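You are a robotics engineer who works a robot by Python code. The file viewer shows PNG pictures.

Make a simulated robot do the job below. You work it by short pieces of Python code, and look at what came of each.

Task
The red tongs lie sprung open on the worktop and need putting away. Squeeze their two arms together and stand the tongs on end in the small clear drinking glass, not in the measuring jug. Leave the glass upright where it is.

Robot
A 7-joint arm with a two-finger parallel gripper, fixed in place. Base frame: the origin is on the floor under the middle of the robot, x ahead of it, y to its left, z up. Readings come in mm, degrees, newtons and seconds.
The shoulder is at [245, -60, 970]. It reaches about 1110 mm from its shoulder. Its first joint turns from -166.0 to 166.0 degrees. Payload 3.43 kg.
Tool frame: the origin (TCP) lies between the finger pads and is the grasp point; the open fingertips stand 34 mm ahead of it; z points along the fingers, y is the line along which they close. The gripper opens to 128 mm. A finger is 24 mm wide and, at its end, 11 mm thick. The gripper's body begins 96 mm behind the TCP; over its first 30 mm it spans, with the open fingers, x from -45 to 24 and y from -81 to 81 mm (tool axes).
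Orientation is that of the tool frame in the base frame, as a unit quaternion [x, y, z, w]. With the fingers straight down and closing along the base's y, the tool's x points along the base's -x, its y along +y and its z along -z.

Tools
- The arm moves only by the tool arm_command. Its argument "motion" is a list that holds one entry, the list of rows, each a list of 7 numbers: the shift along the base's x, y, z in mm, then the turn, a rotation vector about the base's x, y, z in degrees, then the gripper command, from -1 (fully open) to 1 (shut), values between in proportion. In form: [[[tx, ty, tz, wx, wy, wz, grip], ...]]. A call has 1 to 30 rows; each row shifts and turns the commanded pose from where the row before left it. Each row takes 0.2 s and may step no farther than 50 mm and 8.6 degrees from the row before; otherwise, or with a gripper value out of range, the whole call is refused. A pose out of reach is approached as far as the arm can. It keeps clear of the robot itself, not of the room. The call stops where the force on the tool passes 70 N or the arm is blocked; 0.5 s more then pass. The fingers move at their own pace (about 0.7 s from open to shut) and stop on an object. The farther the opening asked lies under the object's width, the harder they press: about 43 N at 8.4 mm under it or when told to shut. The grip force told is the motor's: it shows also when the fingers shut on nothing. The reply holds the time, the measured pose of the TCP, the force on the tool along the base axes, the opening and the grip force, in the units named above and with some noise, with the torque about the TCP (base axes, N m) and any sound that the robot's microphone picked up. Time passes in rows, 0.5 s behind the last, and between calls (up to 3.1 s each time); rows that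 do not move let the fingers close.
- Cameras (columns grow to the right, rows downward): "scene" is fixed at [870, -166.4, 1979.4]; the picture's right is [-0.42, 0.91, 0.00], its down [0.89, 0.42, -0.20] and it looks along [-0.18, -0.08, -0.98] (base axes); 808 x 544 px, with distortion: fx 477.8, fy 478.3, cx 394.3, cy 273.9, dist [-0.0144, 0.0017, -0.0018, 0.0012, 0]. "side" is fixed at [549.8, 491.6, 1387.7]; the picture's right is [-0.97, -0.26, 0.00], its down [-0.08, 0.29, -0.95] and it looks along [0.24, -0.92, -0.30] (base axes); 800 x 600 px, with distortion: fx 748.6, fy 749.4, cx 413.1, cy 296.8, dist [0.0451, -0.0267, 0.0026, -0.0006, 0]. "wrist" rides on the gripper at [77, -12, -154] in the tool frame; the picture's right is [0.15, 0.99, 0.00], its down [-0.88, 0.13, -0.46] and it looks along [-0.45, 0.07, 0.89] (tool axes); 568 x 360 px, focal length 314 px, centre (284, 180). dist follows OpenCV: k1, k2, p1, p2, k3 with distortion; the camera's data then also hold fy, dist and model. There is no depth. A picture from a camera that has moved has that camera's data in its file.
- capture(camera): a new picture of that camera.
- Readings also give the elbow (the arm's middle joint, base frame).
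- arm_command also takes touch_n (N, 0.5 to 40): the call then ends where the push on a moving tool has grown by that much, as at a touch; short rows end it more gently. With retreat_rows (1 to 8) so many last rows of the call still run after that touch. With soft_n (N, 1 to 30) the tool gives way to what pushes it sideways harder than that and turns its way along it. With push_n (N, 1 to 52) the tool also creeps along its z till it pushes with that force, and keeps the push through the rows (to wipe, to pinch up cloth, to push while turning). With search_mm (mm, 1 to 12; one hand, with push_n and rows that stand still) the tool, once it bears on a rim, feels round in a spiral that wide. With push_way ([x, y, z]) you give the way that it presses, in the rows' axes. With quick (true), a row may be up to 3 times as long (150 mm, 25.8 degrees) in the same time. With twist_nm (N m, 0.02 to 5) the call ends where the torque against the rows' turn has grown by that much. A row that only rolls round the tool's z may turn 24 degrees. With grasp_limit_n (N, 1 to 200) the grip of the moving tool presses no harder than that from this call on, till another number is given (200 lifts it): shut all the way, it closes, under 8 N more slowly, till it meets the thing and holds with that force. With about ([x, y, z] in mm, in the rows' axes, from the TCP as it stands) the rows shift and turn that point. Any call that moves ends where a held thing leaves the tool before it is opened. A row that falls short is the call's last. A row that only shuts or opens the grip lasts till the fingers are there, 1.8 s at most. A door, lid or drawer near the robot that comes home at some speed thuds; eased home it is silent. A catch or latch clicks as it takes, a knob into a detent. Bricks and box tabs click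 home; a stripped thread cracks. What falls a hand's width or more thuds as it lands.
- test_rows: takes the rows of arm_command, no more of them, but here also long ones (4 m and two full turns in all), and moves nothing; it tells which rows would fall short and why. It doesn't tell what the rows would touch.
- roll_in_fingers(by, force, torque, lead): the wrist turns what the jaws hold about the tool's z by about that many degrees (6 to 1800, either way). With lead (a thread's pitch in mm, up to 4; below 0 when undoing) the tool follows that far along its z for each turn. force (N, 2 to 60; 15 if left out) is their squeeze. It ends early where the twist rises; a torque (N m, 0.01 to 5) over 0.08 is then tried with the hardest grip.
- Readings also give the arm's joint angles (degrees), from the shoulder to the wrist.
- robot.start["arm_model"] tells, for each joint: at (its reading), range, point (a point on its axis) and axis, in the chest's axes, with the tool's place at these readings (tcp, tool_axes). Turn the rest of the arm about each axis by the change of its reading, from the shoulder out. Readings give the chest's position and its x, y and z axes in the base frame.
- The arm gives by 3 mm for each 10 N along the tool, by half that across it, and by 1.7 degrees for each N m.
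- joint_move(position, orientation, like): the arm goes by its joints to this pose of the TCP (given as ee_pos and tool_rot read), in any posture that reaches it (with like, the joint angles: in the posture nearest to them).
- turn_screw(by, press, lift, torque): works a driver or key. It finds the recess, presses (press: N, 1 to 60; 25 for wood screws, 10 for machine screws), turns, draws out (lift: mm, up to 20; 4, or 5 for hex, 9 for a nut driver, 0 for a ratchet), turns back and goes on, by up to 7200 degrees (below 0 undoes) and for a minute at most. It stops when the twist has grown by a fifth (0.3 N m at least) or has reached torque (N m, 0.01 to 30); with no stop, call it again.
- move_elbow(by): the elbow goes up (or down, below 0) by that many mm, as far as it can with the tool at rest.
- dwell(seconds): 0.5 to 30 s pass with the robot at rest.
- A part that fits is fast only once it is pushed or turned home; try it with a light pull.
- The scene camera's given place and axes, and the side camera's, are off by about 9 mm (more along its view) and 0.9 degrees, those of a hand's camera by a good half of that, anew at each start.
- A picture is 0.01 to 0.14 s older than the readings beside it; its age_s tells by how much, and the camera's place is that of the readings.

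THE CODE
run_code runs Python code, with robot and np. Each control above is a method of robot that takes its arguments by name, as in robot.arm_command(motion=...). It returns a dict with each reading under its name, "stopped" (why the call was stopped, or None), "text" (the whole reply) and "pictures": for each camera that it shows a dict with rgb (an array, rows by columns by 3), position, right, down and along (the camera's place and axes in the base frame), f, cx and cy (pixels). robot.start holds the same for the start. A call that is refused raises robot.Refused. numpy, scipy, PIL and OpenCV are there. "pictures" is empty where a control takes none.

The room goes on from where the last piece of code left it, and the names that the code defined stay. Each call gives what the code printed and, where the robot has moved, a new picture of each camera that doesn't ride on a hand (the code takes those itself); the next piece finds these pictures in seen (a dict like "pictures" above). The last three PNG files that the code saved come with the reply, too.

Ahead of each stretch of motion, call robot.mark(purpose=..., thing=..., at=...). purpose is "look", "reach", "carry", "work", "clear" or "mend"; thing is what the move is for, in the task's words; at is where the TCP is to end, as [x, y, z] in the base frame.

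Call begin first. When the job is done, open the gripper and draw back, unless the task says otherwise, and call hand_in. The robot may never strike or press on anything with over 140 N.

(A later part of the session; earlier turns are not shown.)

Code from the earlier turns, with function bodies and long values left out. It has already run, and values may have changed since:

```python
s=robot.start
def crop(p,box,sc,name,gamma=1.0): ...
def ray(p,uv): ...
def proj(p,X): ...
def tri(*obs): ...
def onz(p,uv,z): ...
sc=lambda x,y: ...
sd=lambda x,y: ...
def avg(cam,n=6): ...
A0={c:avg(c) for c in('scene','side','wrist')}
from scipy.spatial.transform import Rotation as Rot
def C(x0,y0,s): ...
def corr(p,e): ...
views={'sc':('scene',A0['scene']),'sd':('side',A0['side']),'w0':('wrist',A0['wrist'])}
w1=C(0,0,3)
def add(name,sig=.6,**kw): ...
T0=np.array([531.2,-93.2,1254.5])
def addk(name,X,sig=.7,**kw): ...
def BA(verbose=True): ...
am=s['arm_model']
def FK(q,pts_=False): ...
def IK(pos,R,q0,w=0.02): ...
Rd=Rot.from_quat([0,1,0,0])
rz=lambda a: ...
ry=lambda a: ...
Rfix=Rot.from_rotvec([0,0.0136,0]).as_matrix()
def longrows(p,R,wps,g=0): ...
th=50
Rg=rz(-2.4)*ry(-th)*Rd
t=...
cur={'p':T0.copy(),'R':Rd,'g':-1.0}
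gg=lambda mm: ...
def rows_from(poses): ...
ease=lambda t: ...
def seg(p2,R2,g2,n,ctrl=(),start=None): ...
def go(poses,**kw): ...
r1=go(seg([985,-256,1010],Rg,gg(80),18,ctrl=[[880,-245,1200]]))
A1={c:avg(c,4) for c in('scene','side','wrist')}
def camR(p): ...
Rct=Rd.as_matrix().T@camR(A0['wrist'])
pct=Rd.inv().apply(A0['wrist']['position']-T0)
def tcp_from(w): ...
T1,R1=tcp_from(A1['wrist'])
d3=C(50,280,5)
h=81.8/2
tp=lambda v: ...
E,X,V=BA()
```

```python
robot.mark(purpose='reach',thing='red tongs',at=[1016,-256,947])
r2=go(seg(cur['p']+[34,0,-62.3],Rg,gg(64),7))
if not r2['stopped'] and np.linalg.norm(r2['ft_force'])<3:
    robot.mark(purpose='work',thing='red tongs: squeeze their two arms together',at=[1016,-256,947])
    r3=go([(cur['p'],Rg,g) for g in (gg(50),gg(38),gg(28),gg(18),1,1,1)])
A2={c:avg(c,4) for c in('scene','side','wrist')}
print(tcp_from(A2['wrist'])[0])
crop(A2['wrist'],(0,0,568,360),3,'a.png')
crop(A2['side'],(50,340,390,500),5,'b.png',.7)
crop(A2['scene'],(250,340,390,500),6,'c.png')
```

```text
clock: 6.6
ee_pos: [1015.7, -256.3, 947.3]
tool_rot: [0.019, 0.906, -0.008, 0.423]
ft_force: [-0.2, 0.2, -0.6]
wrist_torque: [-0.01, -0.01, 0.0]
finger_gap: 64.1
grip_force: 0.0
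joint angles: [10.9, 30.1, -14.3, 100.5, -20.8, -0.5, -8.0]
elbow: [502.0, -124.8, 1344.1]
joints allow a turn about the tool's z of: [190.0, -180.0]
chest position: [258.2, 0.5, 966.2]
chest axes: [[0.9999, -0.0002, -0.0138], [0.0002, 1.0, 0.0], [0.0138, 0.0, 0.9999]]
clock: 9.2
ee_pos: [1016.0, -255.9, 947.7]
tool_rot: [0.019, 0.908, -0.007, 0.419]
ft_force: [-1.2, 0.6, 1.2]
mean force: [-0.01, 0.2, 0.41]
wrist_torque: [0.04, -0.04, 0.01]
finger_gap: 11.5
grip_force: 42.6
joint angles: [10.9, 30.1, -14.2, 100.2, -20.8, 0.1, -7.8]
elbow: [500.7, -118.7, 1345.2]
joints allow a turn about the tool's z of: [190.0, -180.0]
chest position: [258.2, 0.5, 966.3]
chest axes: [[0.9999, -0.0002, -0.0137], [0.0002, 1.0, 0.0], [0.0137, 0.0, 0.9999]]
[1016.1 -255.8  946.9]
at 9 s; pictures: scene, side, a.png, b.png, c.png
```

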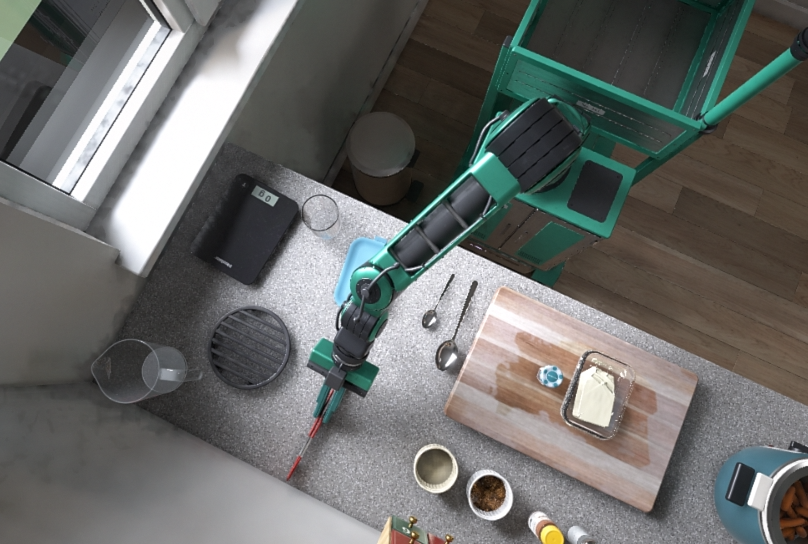

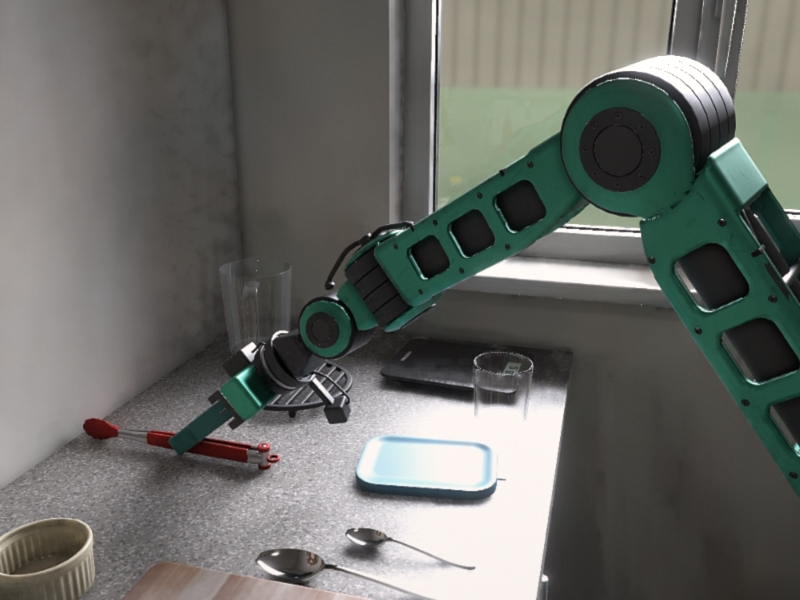

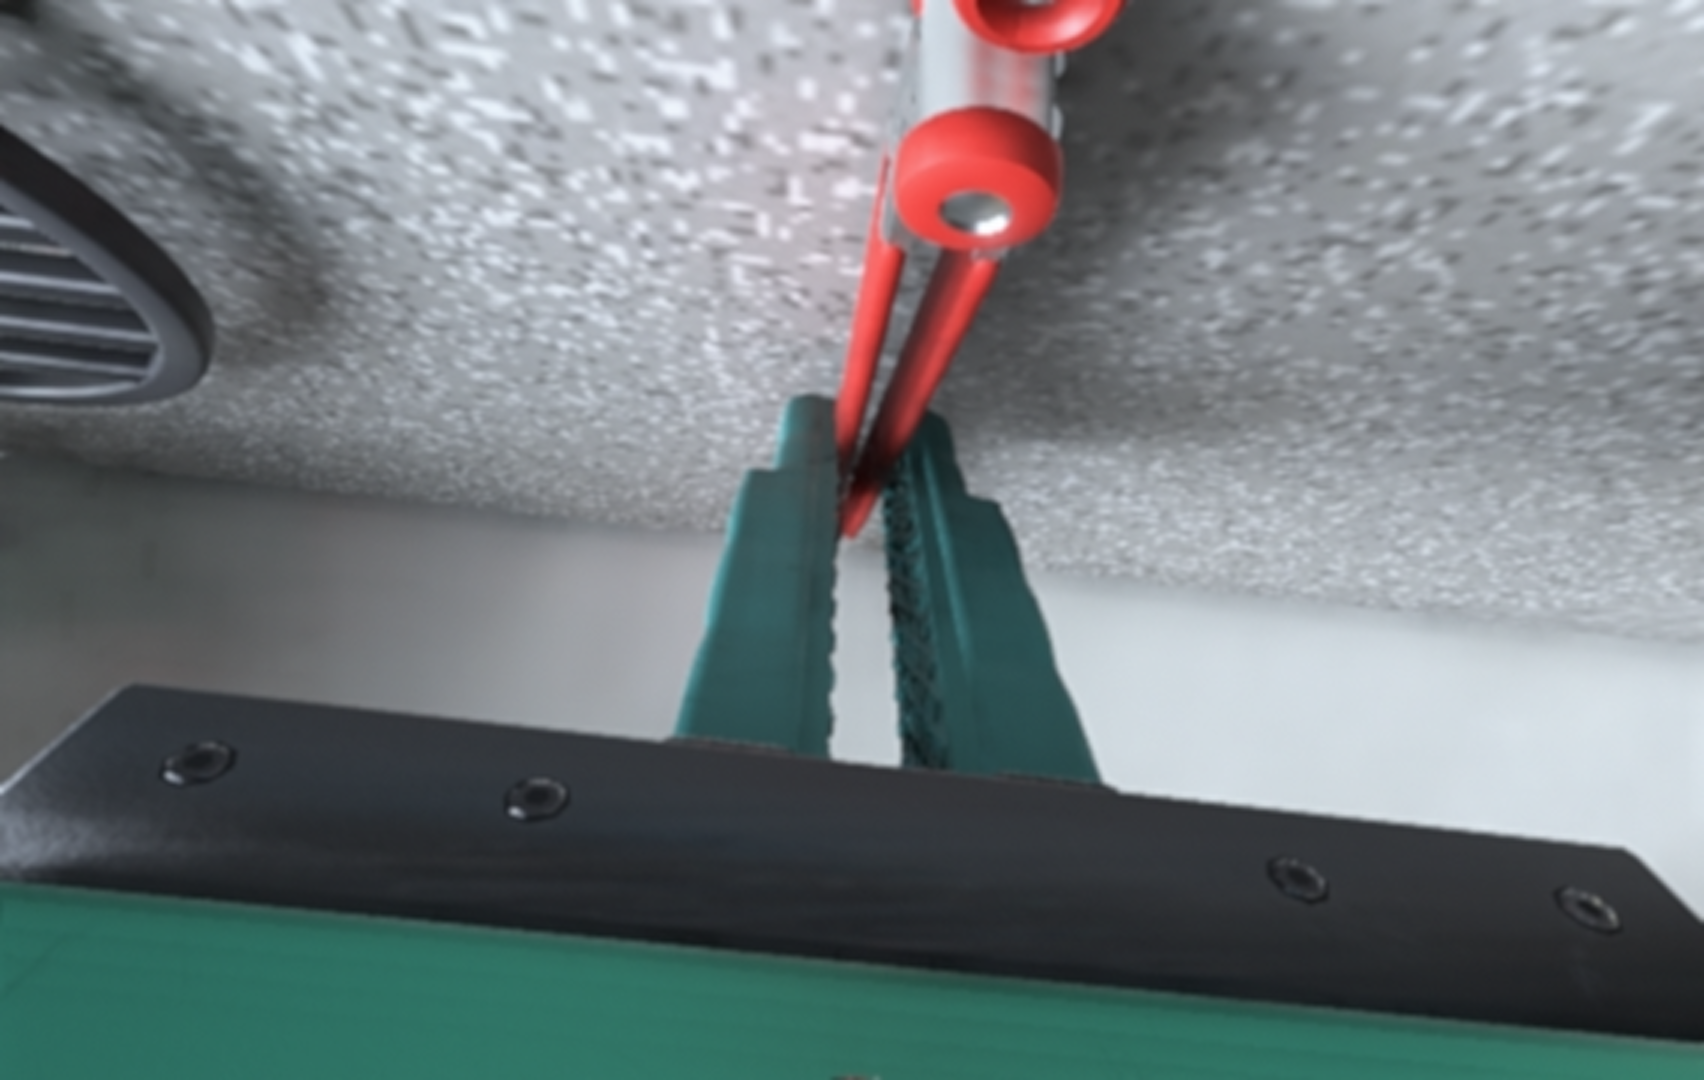

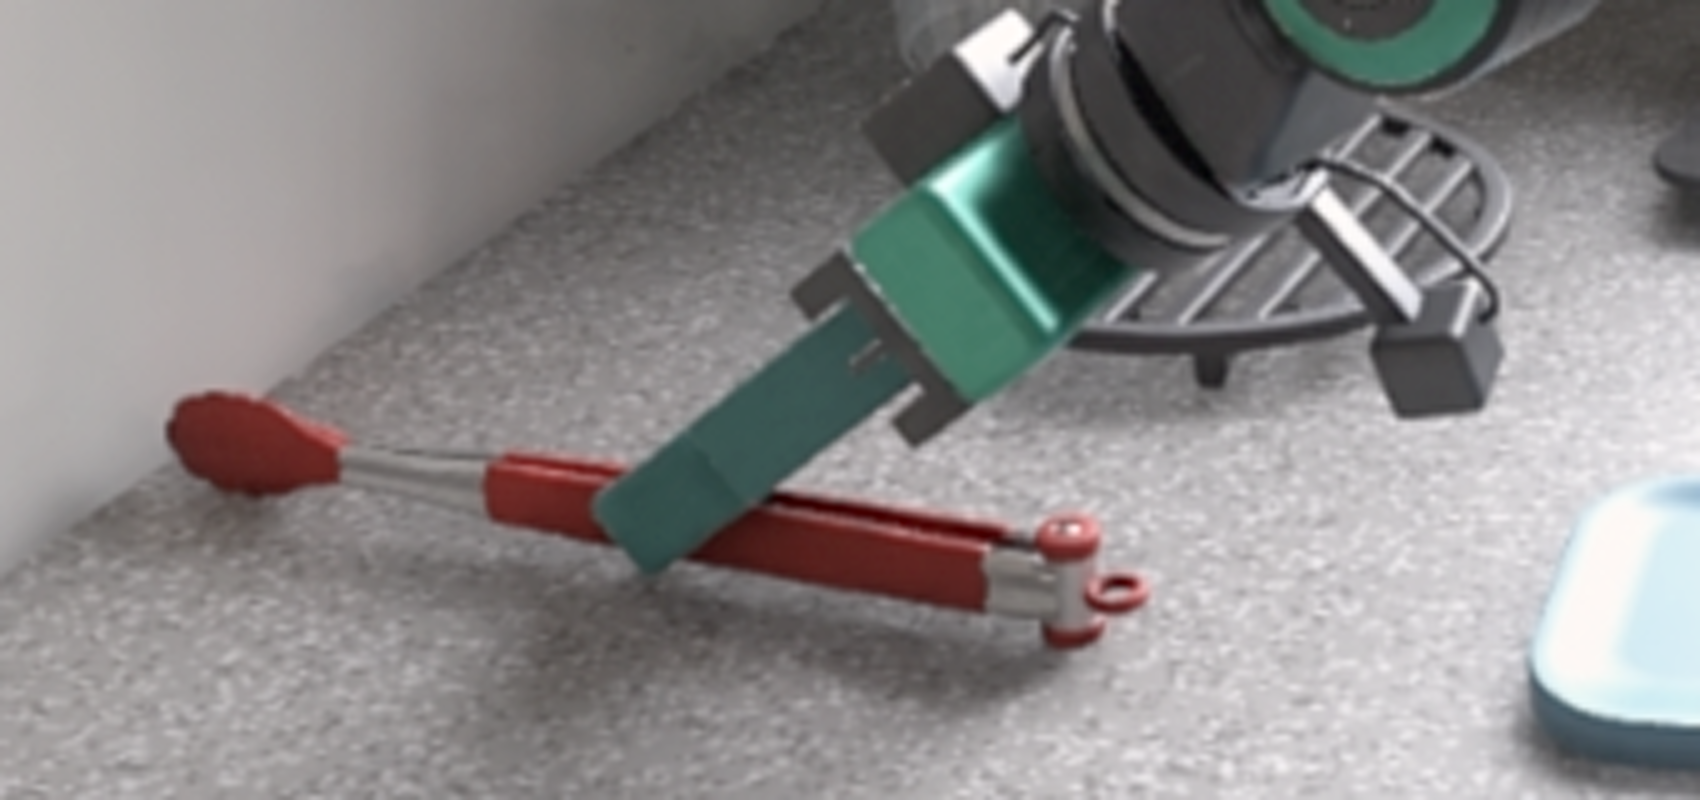

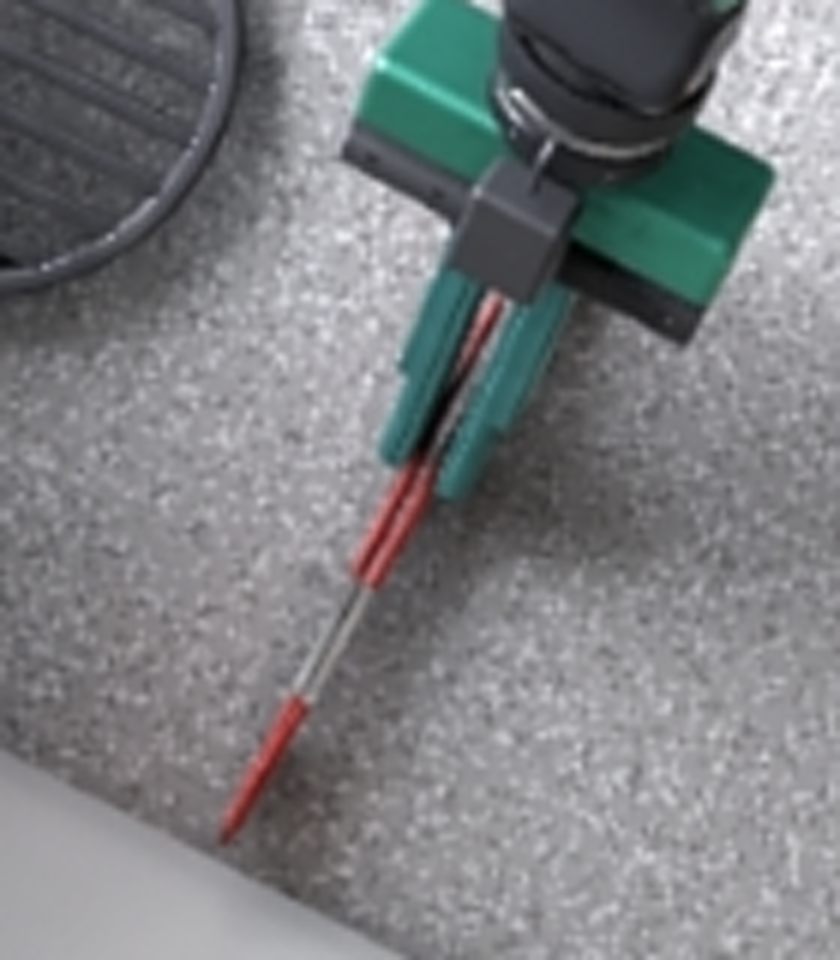

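```python
T2,R2=tcp_from(A2['wrist']);d4=C(50,340,5)
tipW,e=tri((V['sc'],sc(224,843)),(V['sd'],d4(167,432)));print(tipW,e)
W2=corr(A2['wrist'],E[2])
hT,e=tri((W2,w1(976,213)),(V['sd'],d4(1067,526)));print(hT,e)
hC=hT-[0,0,15]
tipT=R2.inv().apply(tipW-T2);hinT=R2.inv().apply(hC-T2);axT=(tipT-hinT)/np.linalg.norm(tipT-hinT)
print(tipT,hinT,axT.round(3).tolist(),np.degrees(np.arctan2(-axT[0],axT[2])))
G=np.array([661,-439.5])
yaw=45
Rp=rz(yaw)*ry(40)*Rd
a=Rp.apply(axT);c=np.cross(a,[0,0,-1]);Rp=Rot.from_rotvec(c)*Rp;print(Rp.apply(axT).round(3).tolist())
pA=np.r_[G,1035]-Rp.apply(tipT);print(pA)
def carry(n=30):
    cp=[cur['p'],cur['p']+[-15,0,170],pA+[110,50,25],pA];rv=(Rp*cur['R'].inv()).as_rotvec();out=[]
    for i in range(1,n+1):
        t=i/n;u=ease(t);b=cp
        while len(b)>1:b=[(1-u)*a+u*c for a,c in zip(b[:-1],b[1:])]
        out.append((b[0],Rot.from_rotvec(rv*ease(np.clip((t-.15)/.85,0,1)))*cur['R'],1))
    return out
path=carry()
for (p,R,g),row in zip(path,rows_from(path)[0]): print(p,p+R.apply(tipT),round(np.linalg.norm(row[:3]),1),round(np.linalg.norm(row[3:6]),1))
print(robot.test_rows(motion=rows_from(path))['text'])
pB=pA-[0,0,118]
print(robot.test_rows(motion=rows_from(path[1::2]+[(pB,Rp,1),(pB-Rp.apply([0,0,130]),Rp,1)]))['text'])
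```

```text
[1184.5 -264.   927.1] [np.float64(0.5897392502607912), np.float64(0.5897392502605715)]
[ 924.  -252.4  941.8] [np.float64(0.5103059952644698), np.float64(0.5103059952644926)]
[-93.4  -1.8 141.7] [ 74.8  -0.2 -57.5] [-0.645, -0.006, 0.764] 40.18782425356709
[0.0, -0.0, -1.0]
[ 674.7 -424.8 1203.6]
[1018.8 -256.   949.4] [1187.2 -264.8  929.9] 1.7 0.0
[1018.3 -256.1  954.2] [1186.7 -264.9  934.7] 4.8 0.0
[1017.3 -256.3  961.8] [1185.7 -265.1  942.3] 7.7 0.0
[1015.4 -256.8  972.1] [1183.8 -265.6  952.6] 10.4 0.0
[1012.4 -257.9  984.5] [1180.8 -266.6  964.7] 12.8 0.1
[1008.  -259.6  998.7] [1176.2 -267.5  976.8] 15.0 0.9
[1002.  -262.3 1014.5] [1169.6 -268.5  988.3] 17.1 1.7
[ 993.9 -266.  1031.3] [1160.6 -270.   999. ] 19.0 2.4
[ 983.8 -270.7 1048.8] [1148.8 -272.  1008.9] 20.8 3.1
[ 971.6 -276.7 1066.7] [1134.1 -275.  1017.6] 22.4 3.7
[ 957.2 -283.8 1084.5] [1116.2 -279.  1025.1] 24.0 4.2
[ 940.9 -292.  1101.9] [1095.1 -284.2 1031.3] 25.3 4.7
[ 922.8 -301.1 1118.6] [1070.8 -290.6 1036.2] 26.3 5.0
[ 903.2 -311.1 1134.3] [1043.7 -298.3 1039.9] 27.0 5.3
[ 882.5 -321.6 1148.8] [1014.  -307.2 1042.4] 27.4 5.6
[ 861.  -332.6 1161.8] [ 982.3 -317.1 1044. ] 27.3 5.7
[ 839.3 -343.6 1173.1] [ 949.1 -328.  1044.6] 26.9 5.8
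[ 817.8 -354.6 1182.8] [ 915.2 -339.5 1044.6] 26.0 5.9
[ 796.8 -365.2 1190.7] [ 881.2 -351.5 1044.1] 24.8 5.8
[ 776.8 -375.3 1196.9] [ 847.8 -363.7 1043.2] 23.3 5.7
[ 758.1 -384.7 1201.5] [ 815.8 -375.7 1042.1] 21.4 5.5
[ 740.9 -393.1 1204.6] [ 785.7 -387.4 1041. ] 19.4 5.2
[ 725.6 -400.7 1206.4] [ 758.1 -398.4 1039.8] 17.2 4.9
[ 712.2 -407.2 1207. ] [ 733.4 -408.5 1038.6] 14.9 4.4
[ 700.8 -412.6 1206.9] [ 712.  -417.4 1037.6] 12.6 4.0
[ 691.4 -417.  1206.3] [ 694.1 -425.  1036.7] 10.4 3.4
[ 684.1 -420.4 1205.3] [ 679.9 -431.2 1036. ] 8.1 2.8
[ 678.9 -422.9 1204.5] [ 669.5 -435.7 1035.4] 5.8 2.1
[ 675.7 -424.3 1203.8] [ 663.2 -438.5 1035.1] 3.6 1.3
[ 674.7 -424.8 1203.6] [ 661.  -439.5 1035. ] 1.2 0.4
every row is in reach
every row is in reach
at 9 s; pictures: scene, side
```

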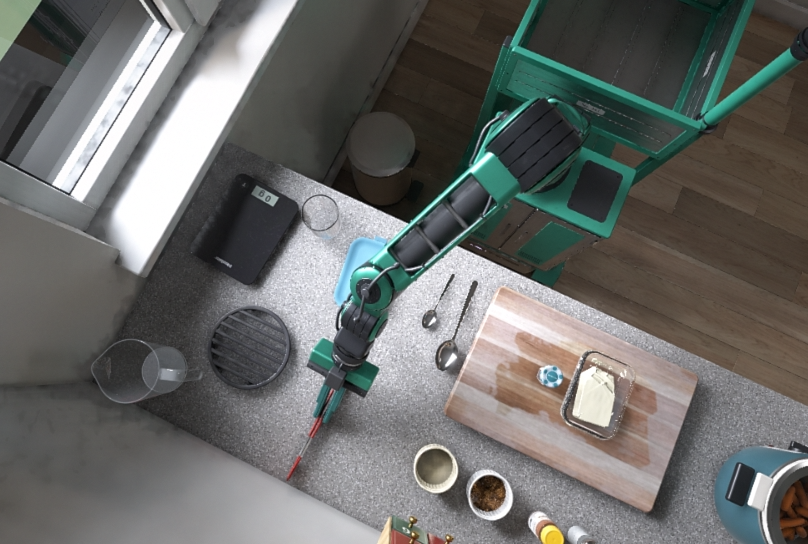

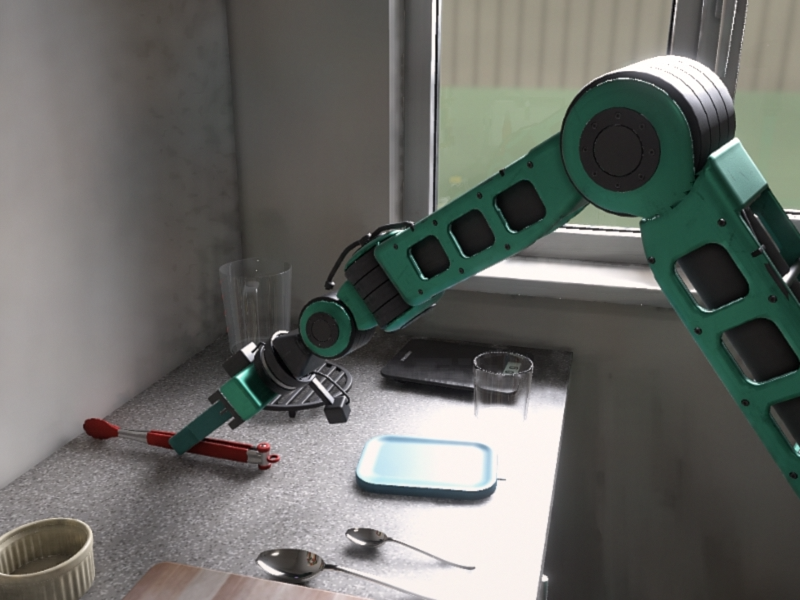

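```python
cur['p']=np.array([1016,-256,947.3])
robot.mark(purpose='carry',thing='red tongs to the small clear drinking glass',at=[675,-425,1088])
r4=go(carry())
A3={c:avg(c,4) for c in('scene','side','wrist')}
T3,R3=tcp_from(A3['wrist']);print(T3,T3+R3.apply(tipT),R3.apply(axT).round(3).tolist())
crop(A3['wrist'],(0,0,568,360),3,'a.png')
crop(A3['side'],(400,80,600,450),3,'b.png',.7)
crop(A3['scene'],(250,140,390,280),6,'c.png')
```

```text
clock: 11.3
ee_pos: [984.1, -269.7, 1040.0]
tool_rot: [-0.01, 0.926, -0.019, 0.378]
ft_force: [-0.1, 0.1, 0.3]
wrist_torque: [-0.02, 0.0, -0.01]
finger_gap: 0.1
grip_force: 33.0
joint angles: [11.6, 22.4, -15.8, 95.2, -22.3, 17.8, -9.4]
elbow: [450.8, -112.4, 1374.7]
joints allow a turn about the tool's z of: [190.0, -170.0]
chest position: [258.3, 0.5, 966.2]
chest axes: [[0.9999, -0.0001, -0.0138], [0.0001, 1.0, 0.0], [0.0138, 0.0, 0.9999]]
stopped in row 9: the held thing left the tool; the commanded pose is now the measured one
[ 984.5 -269.6 1040.7] [1150.5 -272.  1005. ] [0.996, -0.005, -0.094]
at 11 s; pictures: scene, side, a.png, b.png, c.png
```

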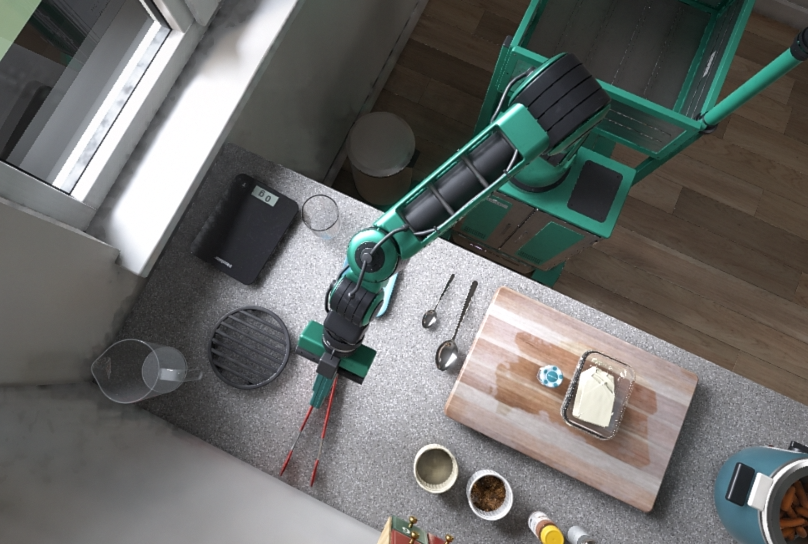

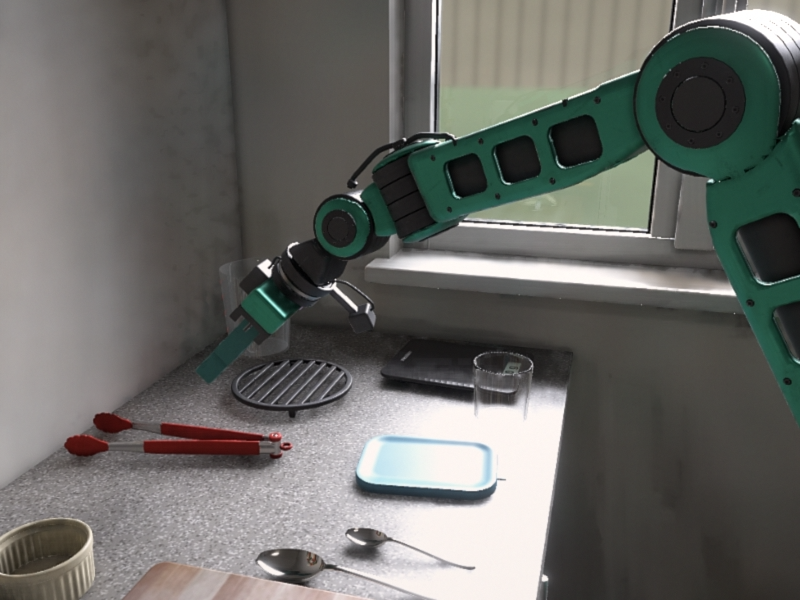

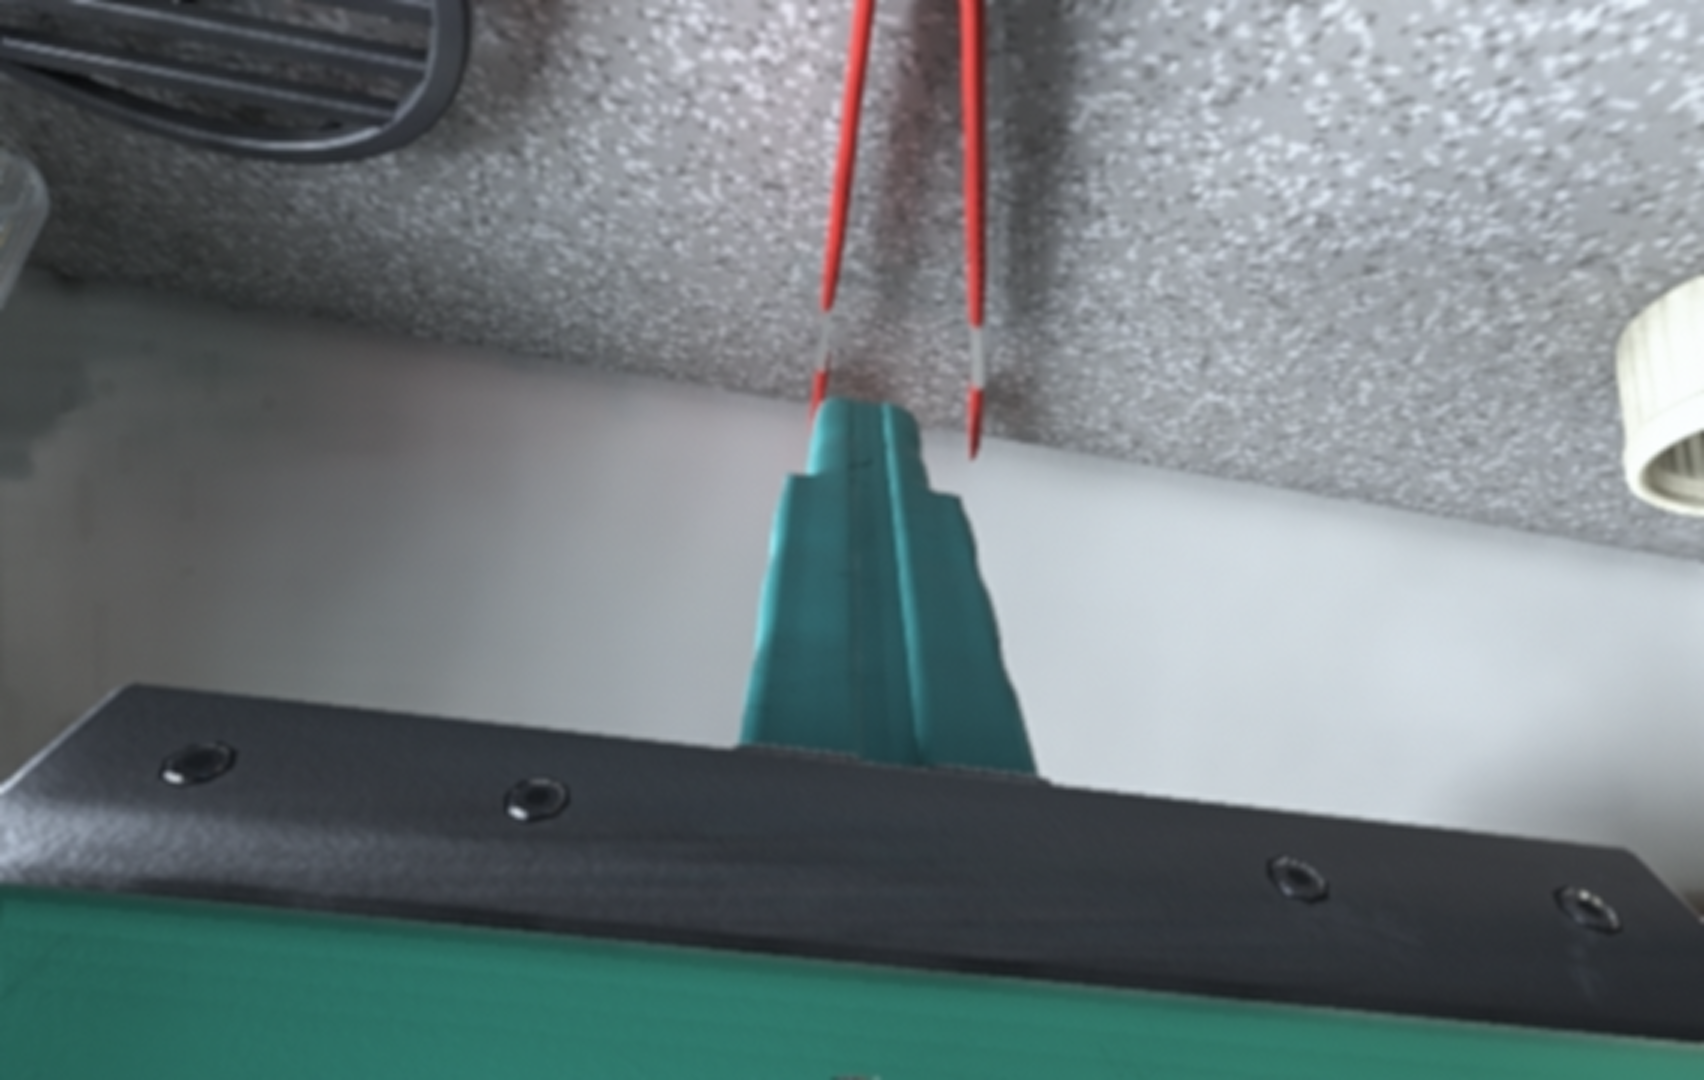

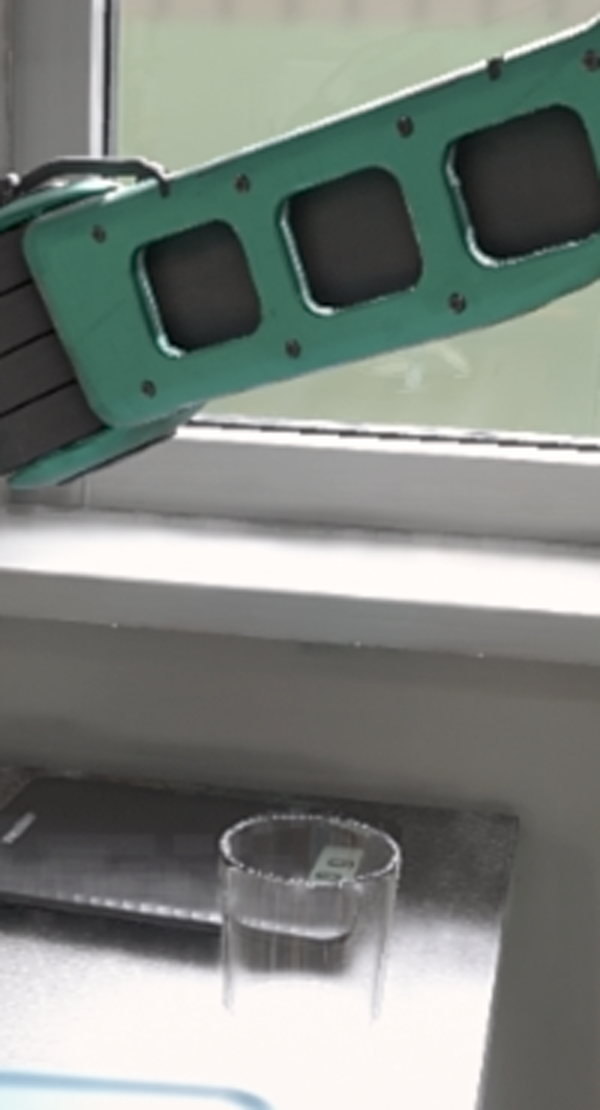

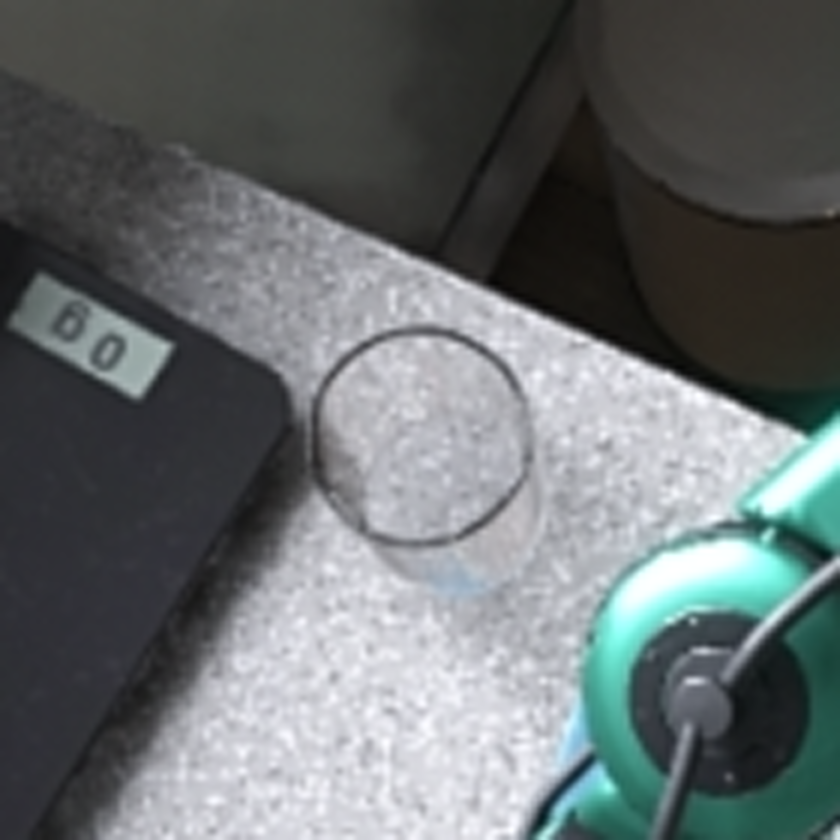

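```python
crop(A2['wrist'],(230,0,390,200),6,'a.png',.8)
crop(A3['side'],(50,380,310,500),5,'b.png',.7)
crop(A3['scene'],(250,340,390,500),6,'c.png')
cw=lambda uv:((np.array(uv)+.5-[230,0])*6).round()
for nm,Xw in [('hinge top',hT),('hinge bottom',hT-[0,0,26]),('ring',[910.3,-251.8,927.5])]: print(nm,cw(proj(W2,Xw)))
for y in(-5.75,5.75):
    print([cw(proj(W2,T2+R2.apply([x,y,z]))[0]).tolist() for x,z in[(12,34),(-12,34),(12,0)]])
print(r3['text'])
```

```text
hinge top [[569. 438.]]
hinge bottom [[608. -44.]]
ring [[672. -78.]]
[[304.0, 800.0], [274.0, 1007.0], [301.0, 921.0]]
[[412.0, 814.0], [377.0, 1020.0], [429.0, 938.0]]
clock: 9.2
ee_pos: [1016.0, -255.9, 947.7]
tool_rot: [0.019, 0.908, -0.007, 0.419]
ft_force: [-1.2, 0.6, 1.2]
mean force: [-0.01, 0.2, 0.41]
wrist_torque: [0.04, -0.04, 0.01]
finger_gap: 11.5
grip_force: 42.6
joint angles: [10.9, 30.1, -14.2, 100.2, -20.8, 0.1, -7.8]
elbow: [500.7, -118.7, 1345.2]
joints allow a turn about the tool's z of: [190.0, -180.0]
chest position: [258.2, 0.5, 966.3]
chest axes: [[0.9999, -0.0002, -0.0137], [0.0002, 1.0, 0.0], [0.0137, 0.0, 0.9999]]
at 11 s; pictures: a.png, b.png, c.png
```

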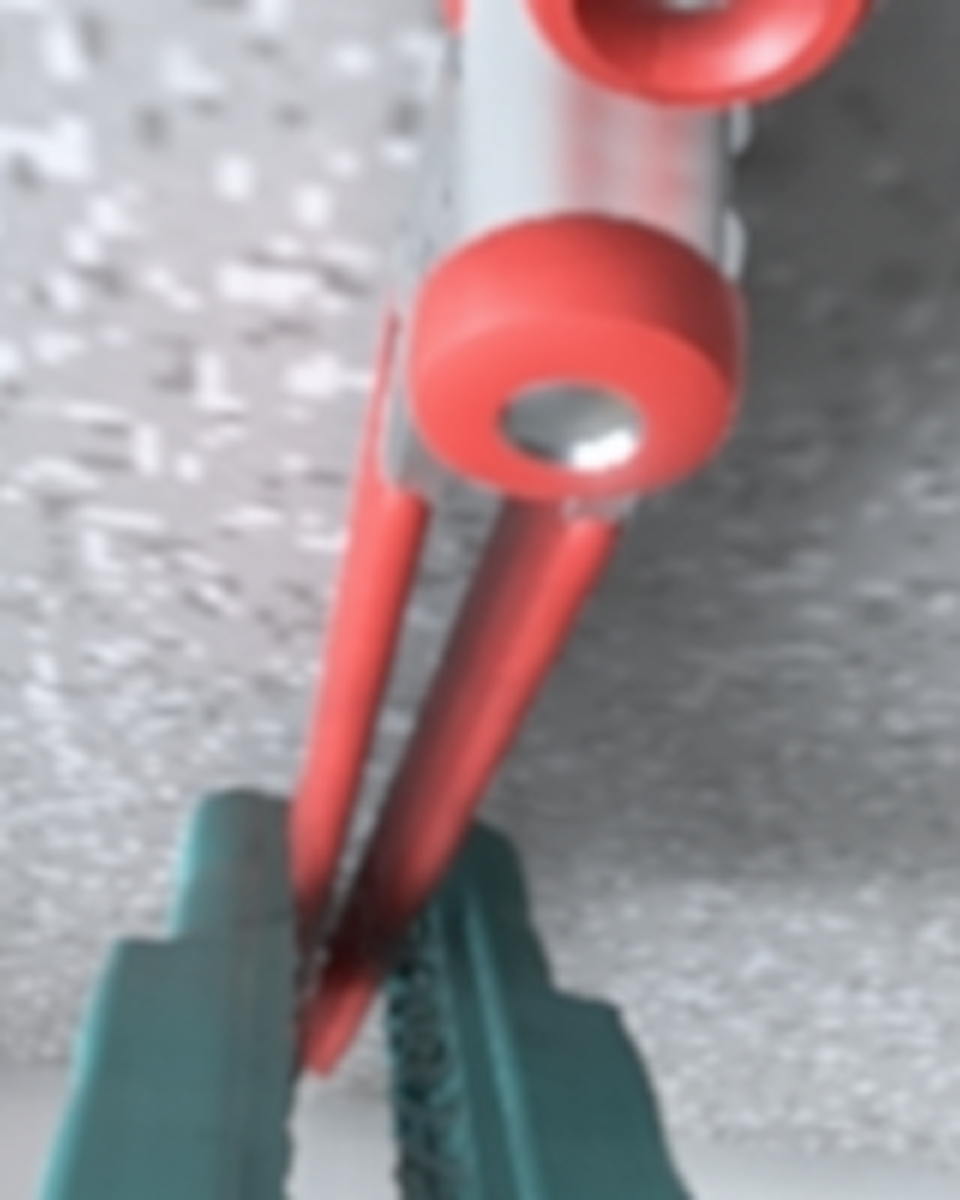

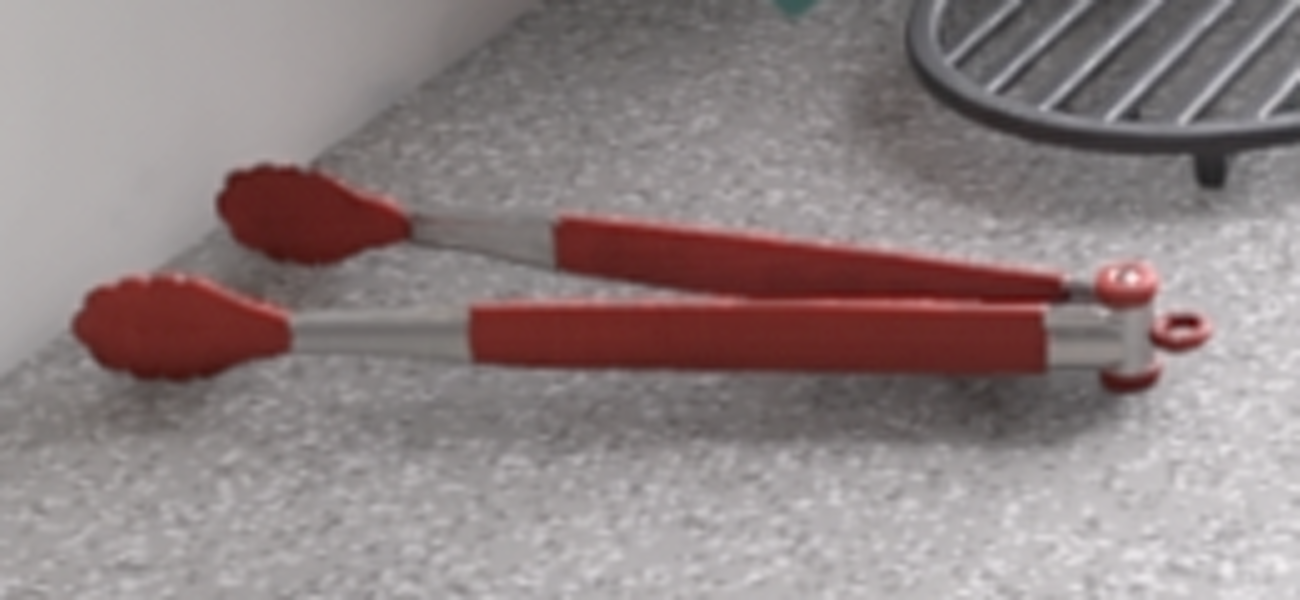

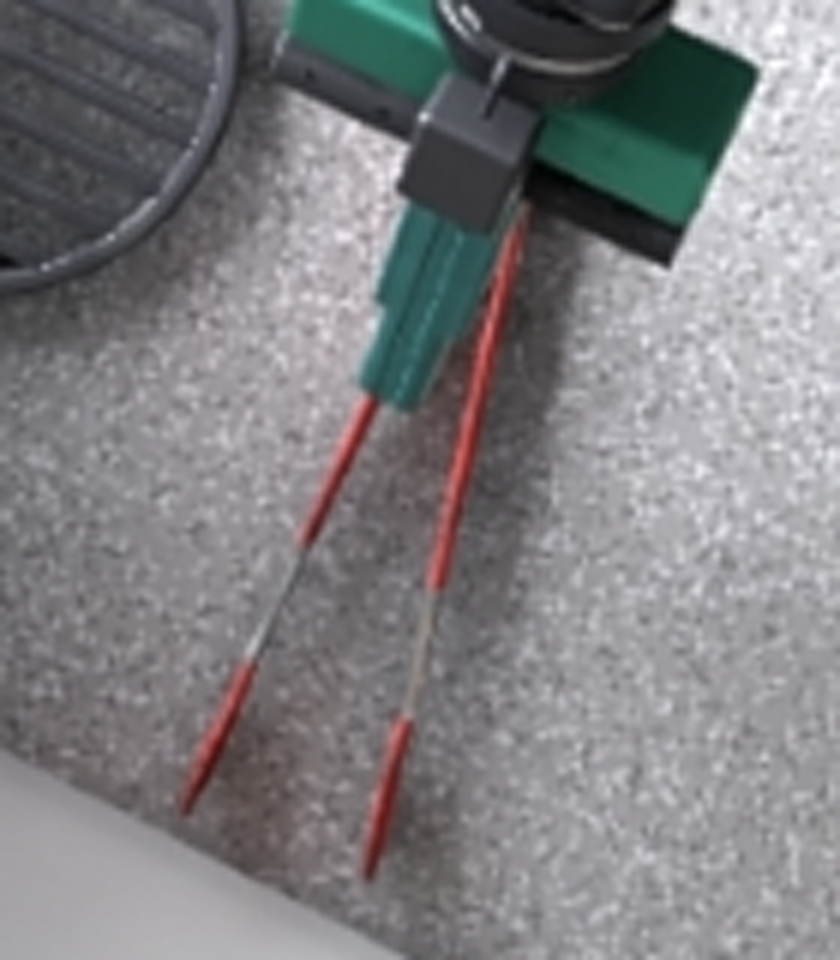

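```python
W3=corr(A3['wrist'],E[2])
N={}
N['tipfar']=tri((V['sc'],sc(185,814)),(V['sd'],sd(217,205)))
N['tipnear']=tri((V['sc'],sc(368,880)),(V['sd'],sd(73,325)))
N['gfe']=tri((V['sc'],sc(304,547)),(V['sd'],sd(556,219)),(W3,w1(828,309)))
N['gne']=tri((V['sc'],sc(435,590)),(V['sd'],sd(471,307)),(W3,w1(977,326)))
N['gns']=tri((V['sc'],sc(524,208)),(V['sd'],sd(1046,311)))
for k,v in N.items(): print(k,v[0],np.round(v[1],1))
hg=onz(V['sd'],sd(1125,275),942.2);print('hinge',hg)
print([onz(W3,w1(*a),928) for a in[(863,3),(972,3)]])
tm=(N['tipfar'][0]+N['tipnear'][0])/2;gm=(N['gfe'][0]+N['gne'][0])/2
ang=np.degrees(np.arctan2(*(tm-hg)[[1,0]]));print(tm,gm,ang,np.degrees(np.arctan2(*(gm-hg)[[1,0]])))
u=rz(ang).apply([1,0,0])
for th in(30,35,40):
    Rg=rz(ang)*ry(-th)*Rd
    cn=Rg.apply([12,0,34])
    pg=np.r_[(hg+125*u)[:2],913.7]-cn
    tT=Rg.inv().apply(np.r_[(hg+260.7*u)[:2],927.5]-pg)
    for yaw in(35,45,55,70):
        Rp=rz(yaw)*ry(90-th)*Rd;pA=np.r_[G,1035]-Rp.apply(tT);pB=pA-[0,0,118]
        t=robot.test_rows(motion=longrows(cur['p'],cur['R'],[(pg,Rg),(pg+[-10,0,80],Rg),(pA,Rp),(pB,Rp),(pB-Rp.apply([0,0,120]),Rp)]))
        print(th,pg,yaw,t['text'])
```

```text
tipfar [1181.9 -280.5  927. ] [0.6 0.6]
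tipnear [1173.3 -214.1  928.3] [0.4 0.4]
gfe [1083.5 -283.5  934.1] [0.2 0.2 0.2]
gne [1076.8 -236.2  934.6] [0.2 0.1 0.2]
gns [ 943.4 -268.1  934.8] [5.1 5.1]
hinge [ 921.6 -279.7  942.2]
[array([ 975.2, -286. ,  928. ]), array([ 970. , -263.6,  928. ])]
[1177.6 -247.3  927.6] [1080.2 -259.8  934.4] 7.205948607788214 7.132420441318426
30 [1039.  -264.8  949.1] 35 every row is in reach
30 [1039.  -264.8  949.1] 45 every row is in reach
30 [1039.  -264.8  949.1] 55 every row is in reach
30 [1039.  -264.8  949.1] 70 every row is in reach
35 [1036.  -265.2  948.4] 35 every row is in reach
35 [1036.  -265.2  948.4] 45 every row is in reach
35 [1036.  -265.2  948.4] 55 every row is in reach
35 [1036.  -265.2  948.4] 70 every row is in reach
40 [1033.  -265.6  947.5] 35 every row is in reach
40 [1033.  -265.6  947.5] 45 every row is in reach
40 [1033.  -265.6  947.5] 55 every row is in reach
40 [1033.  -265.6  947.5] 70 every row is in reach
at 11 s; pictures: scene, side
```

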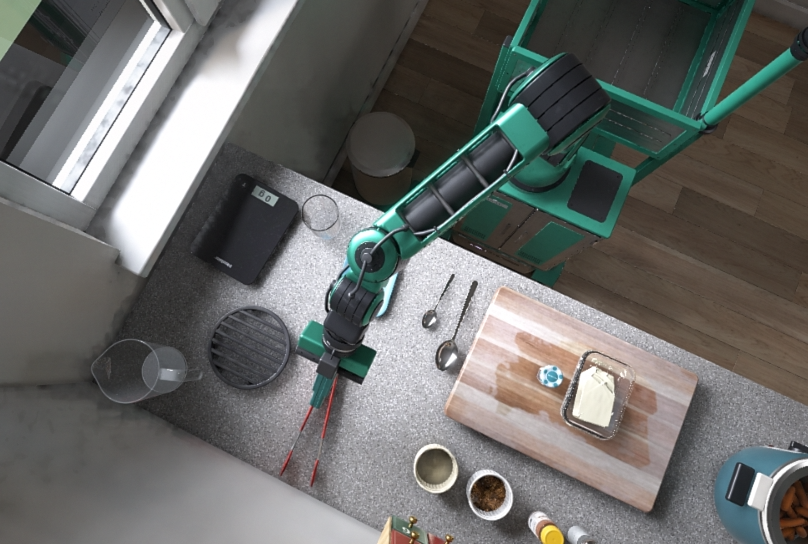

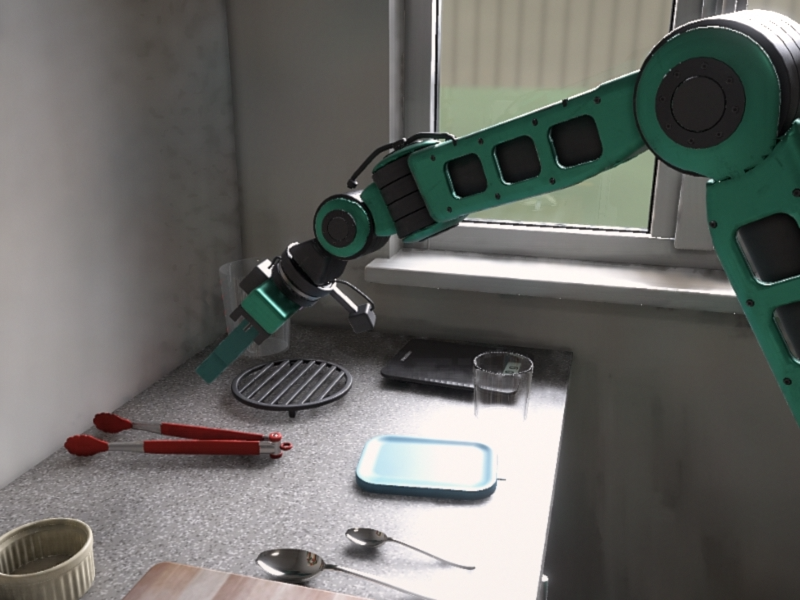

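```python
th=35
Rg=rz(ang)*ry(-th)*Rd
pg=np.r_[(hg+129*u)[:2],914.0]-Rg.apply([12,0,34]);print(pg)
cur['p']=(cur['p']+T3)/2;cur['R']=Rot.from_quat([cur['R'].as_quat(),R3.as_quat()]).mean();cur['g']=gg(76)
robot.mark(purpose='mend',thing='red tongs: grip them anew and squeeze their arms together',at=pg.round().tolist())
r5=go(seg(pg,Rg,gg(72),12,ctrl=[pg+[-10,-1,50]]))
if not r5['stopped'] and np.linalg.norm(r5['ft_force'])<3:
    r6=go([(cur['p'],Rg,g) for g in (gg(54),gg(42),gg(32),gg(22),gg(15),gg(15),gg(15))])
A4={c:avg(c,4) for c in('scene','side','wrist')}
print(tcp_from(A4['wrist'])[0])
crop(A4['wrist'],(0,0,568,360),3,'a.png')
crop(A4['side'],(50,340,390,500),5,'b.png',.7)
crop(A4['scene'],(250,340,390,500),6,'c.png')
```

```text
[1039.9 -264.7  948.7]
clock: 14.0
ee_pos: [1040.0, -264.5, 948.7]
tool_rot: [-0.059, 0.951, 0.021, 0.301]
ft_force: [-0.1, 0.2, -0.5]
wrist_torque: [0.0, -0.01, 0.03]
finger_gap: 71.5
grip_force: 0.0
joint angles: [14.7, 36.5, -12.7, 81.2, -27.8, 26.9, -9.1]
elbow: [537.2, -148.6, 1312.0]
joints allow a turn about the tool's z of: [250.0, -190.0]
chest position: [258.3, 0.5, 966.2]
chest axes: [[0.9999, -0.0001, -0.0138], [0.0001, 1.0, 0.0], [0.0138, 0.0, 0.9999]]
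clock: 16.6
ee_pos: [1039.6, -265.0, 948.2]
tool_rot: [-0.059, 0.952, 0.021, 0.299]
ft_force: [-2.3, -0.5, 1.1]
mean force: [-0.63, -0.03, 0.21]
wrist_torque: [0.02, -0.01, 0.02]
finger_gap: 14.4
grip_force: 4.3
joint angles: [14.8, 36.6, -12.7, 81.0, -27.9, 27.2, -9.1]
elbow: [537.2, -148.6, 1312.0]
joints allow a turn about the tool's z of: [250.0, -190.0]
chest position: [258.2, 0.5, 966.3]
chest axes: [[0.9999, -0.0001, -0.0138], [0.0001, 1.0, 0.0], [0.0138, 0.0, 0.9999]]
[1039.6 -264.9  948.8]
at 17 s; pictures: scene, side, a.png, b.png, c.png
```

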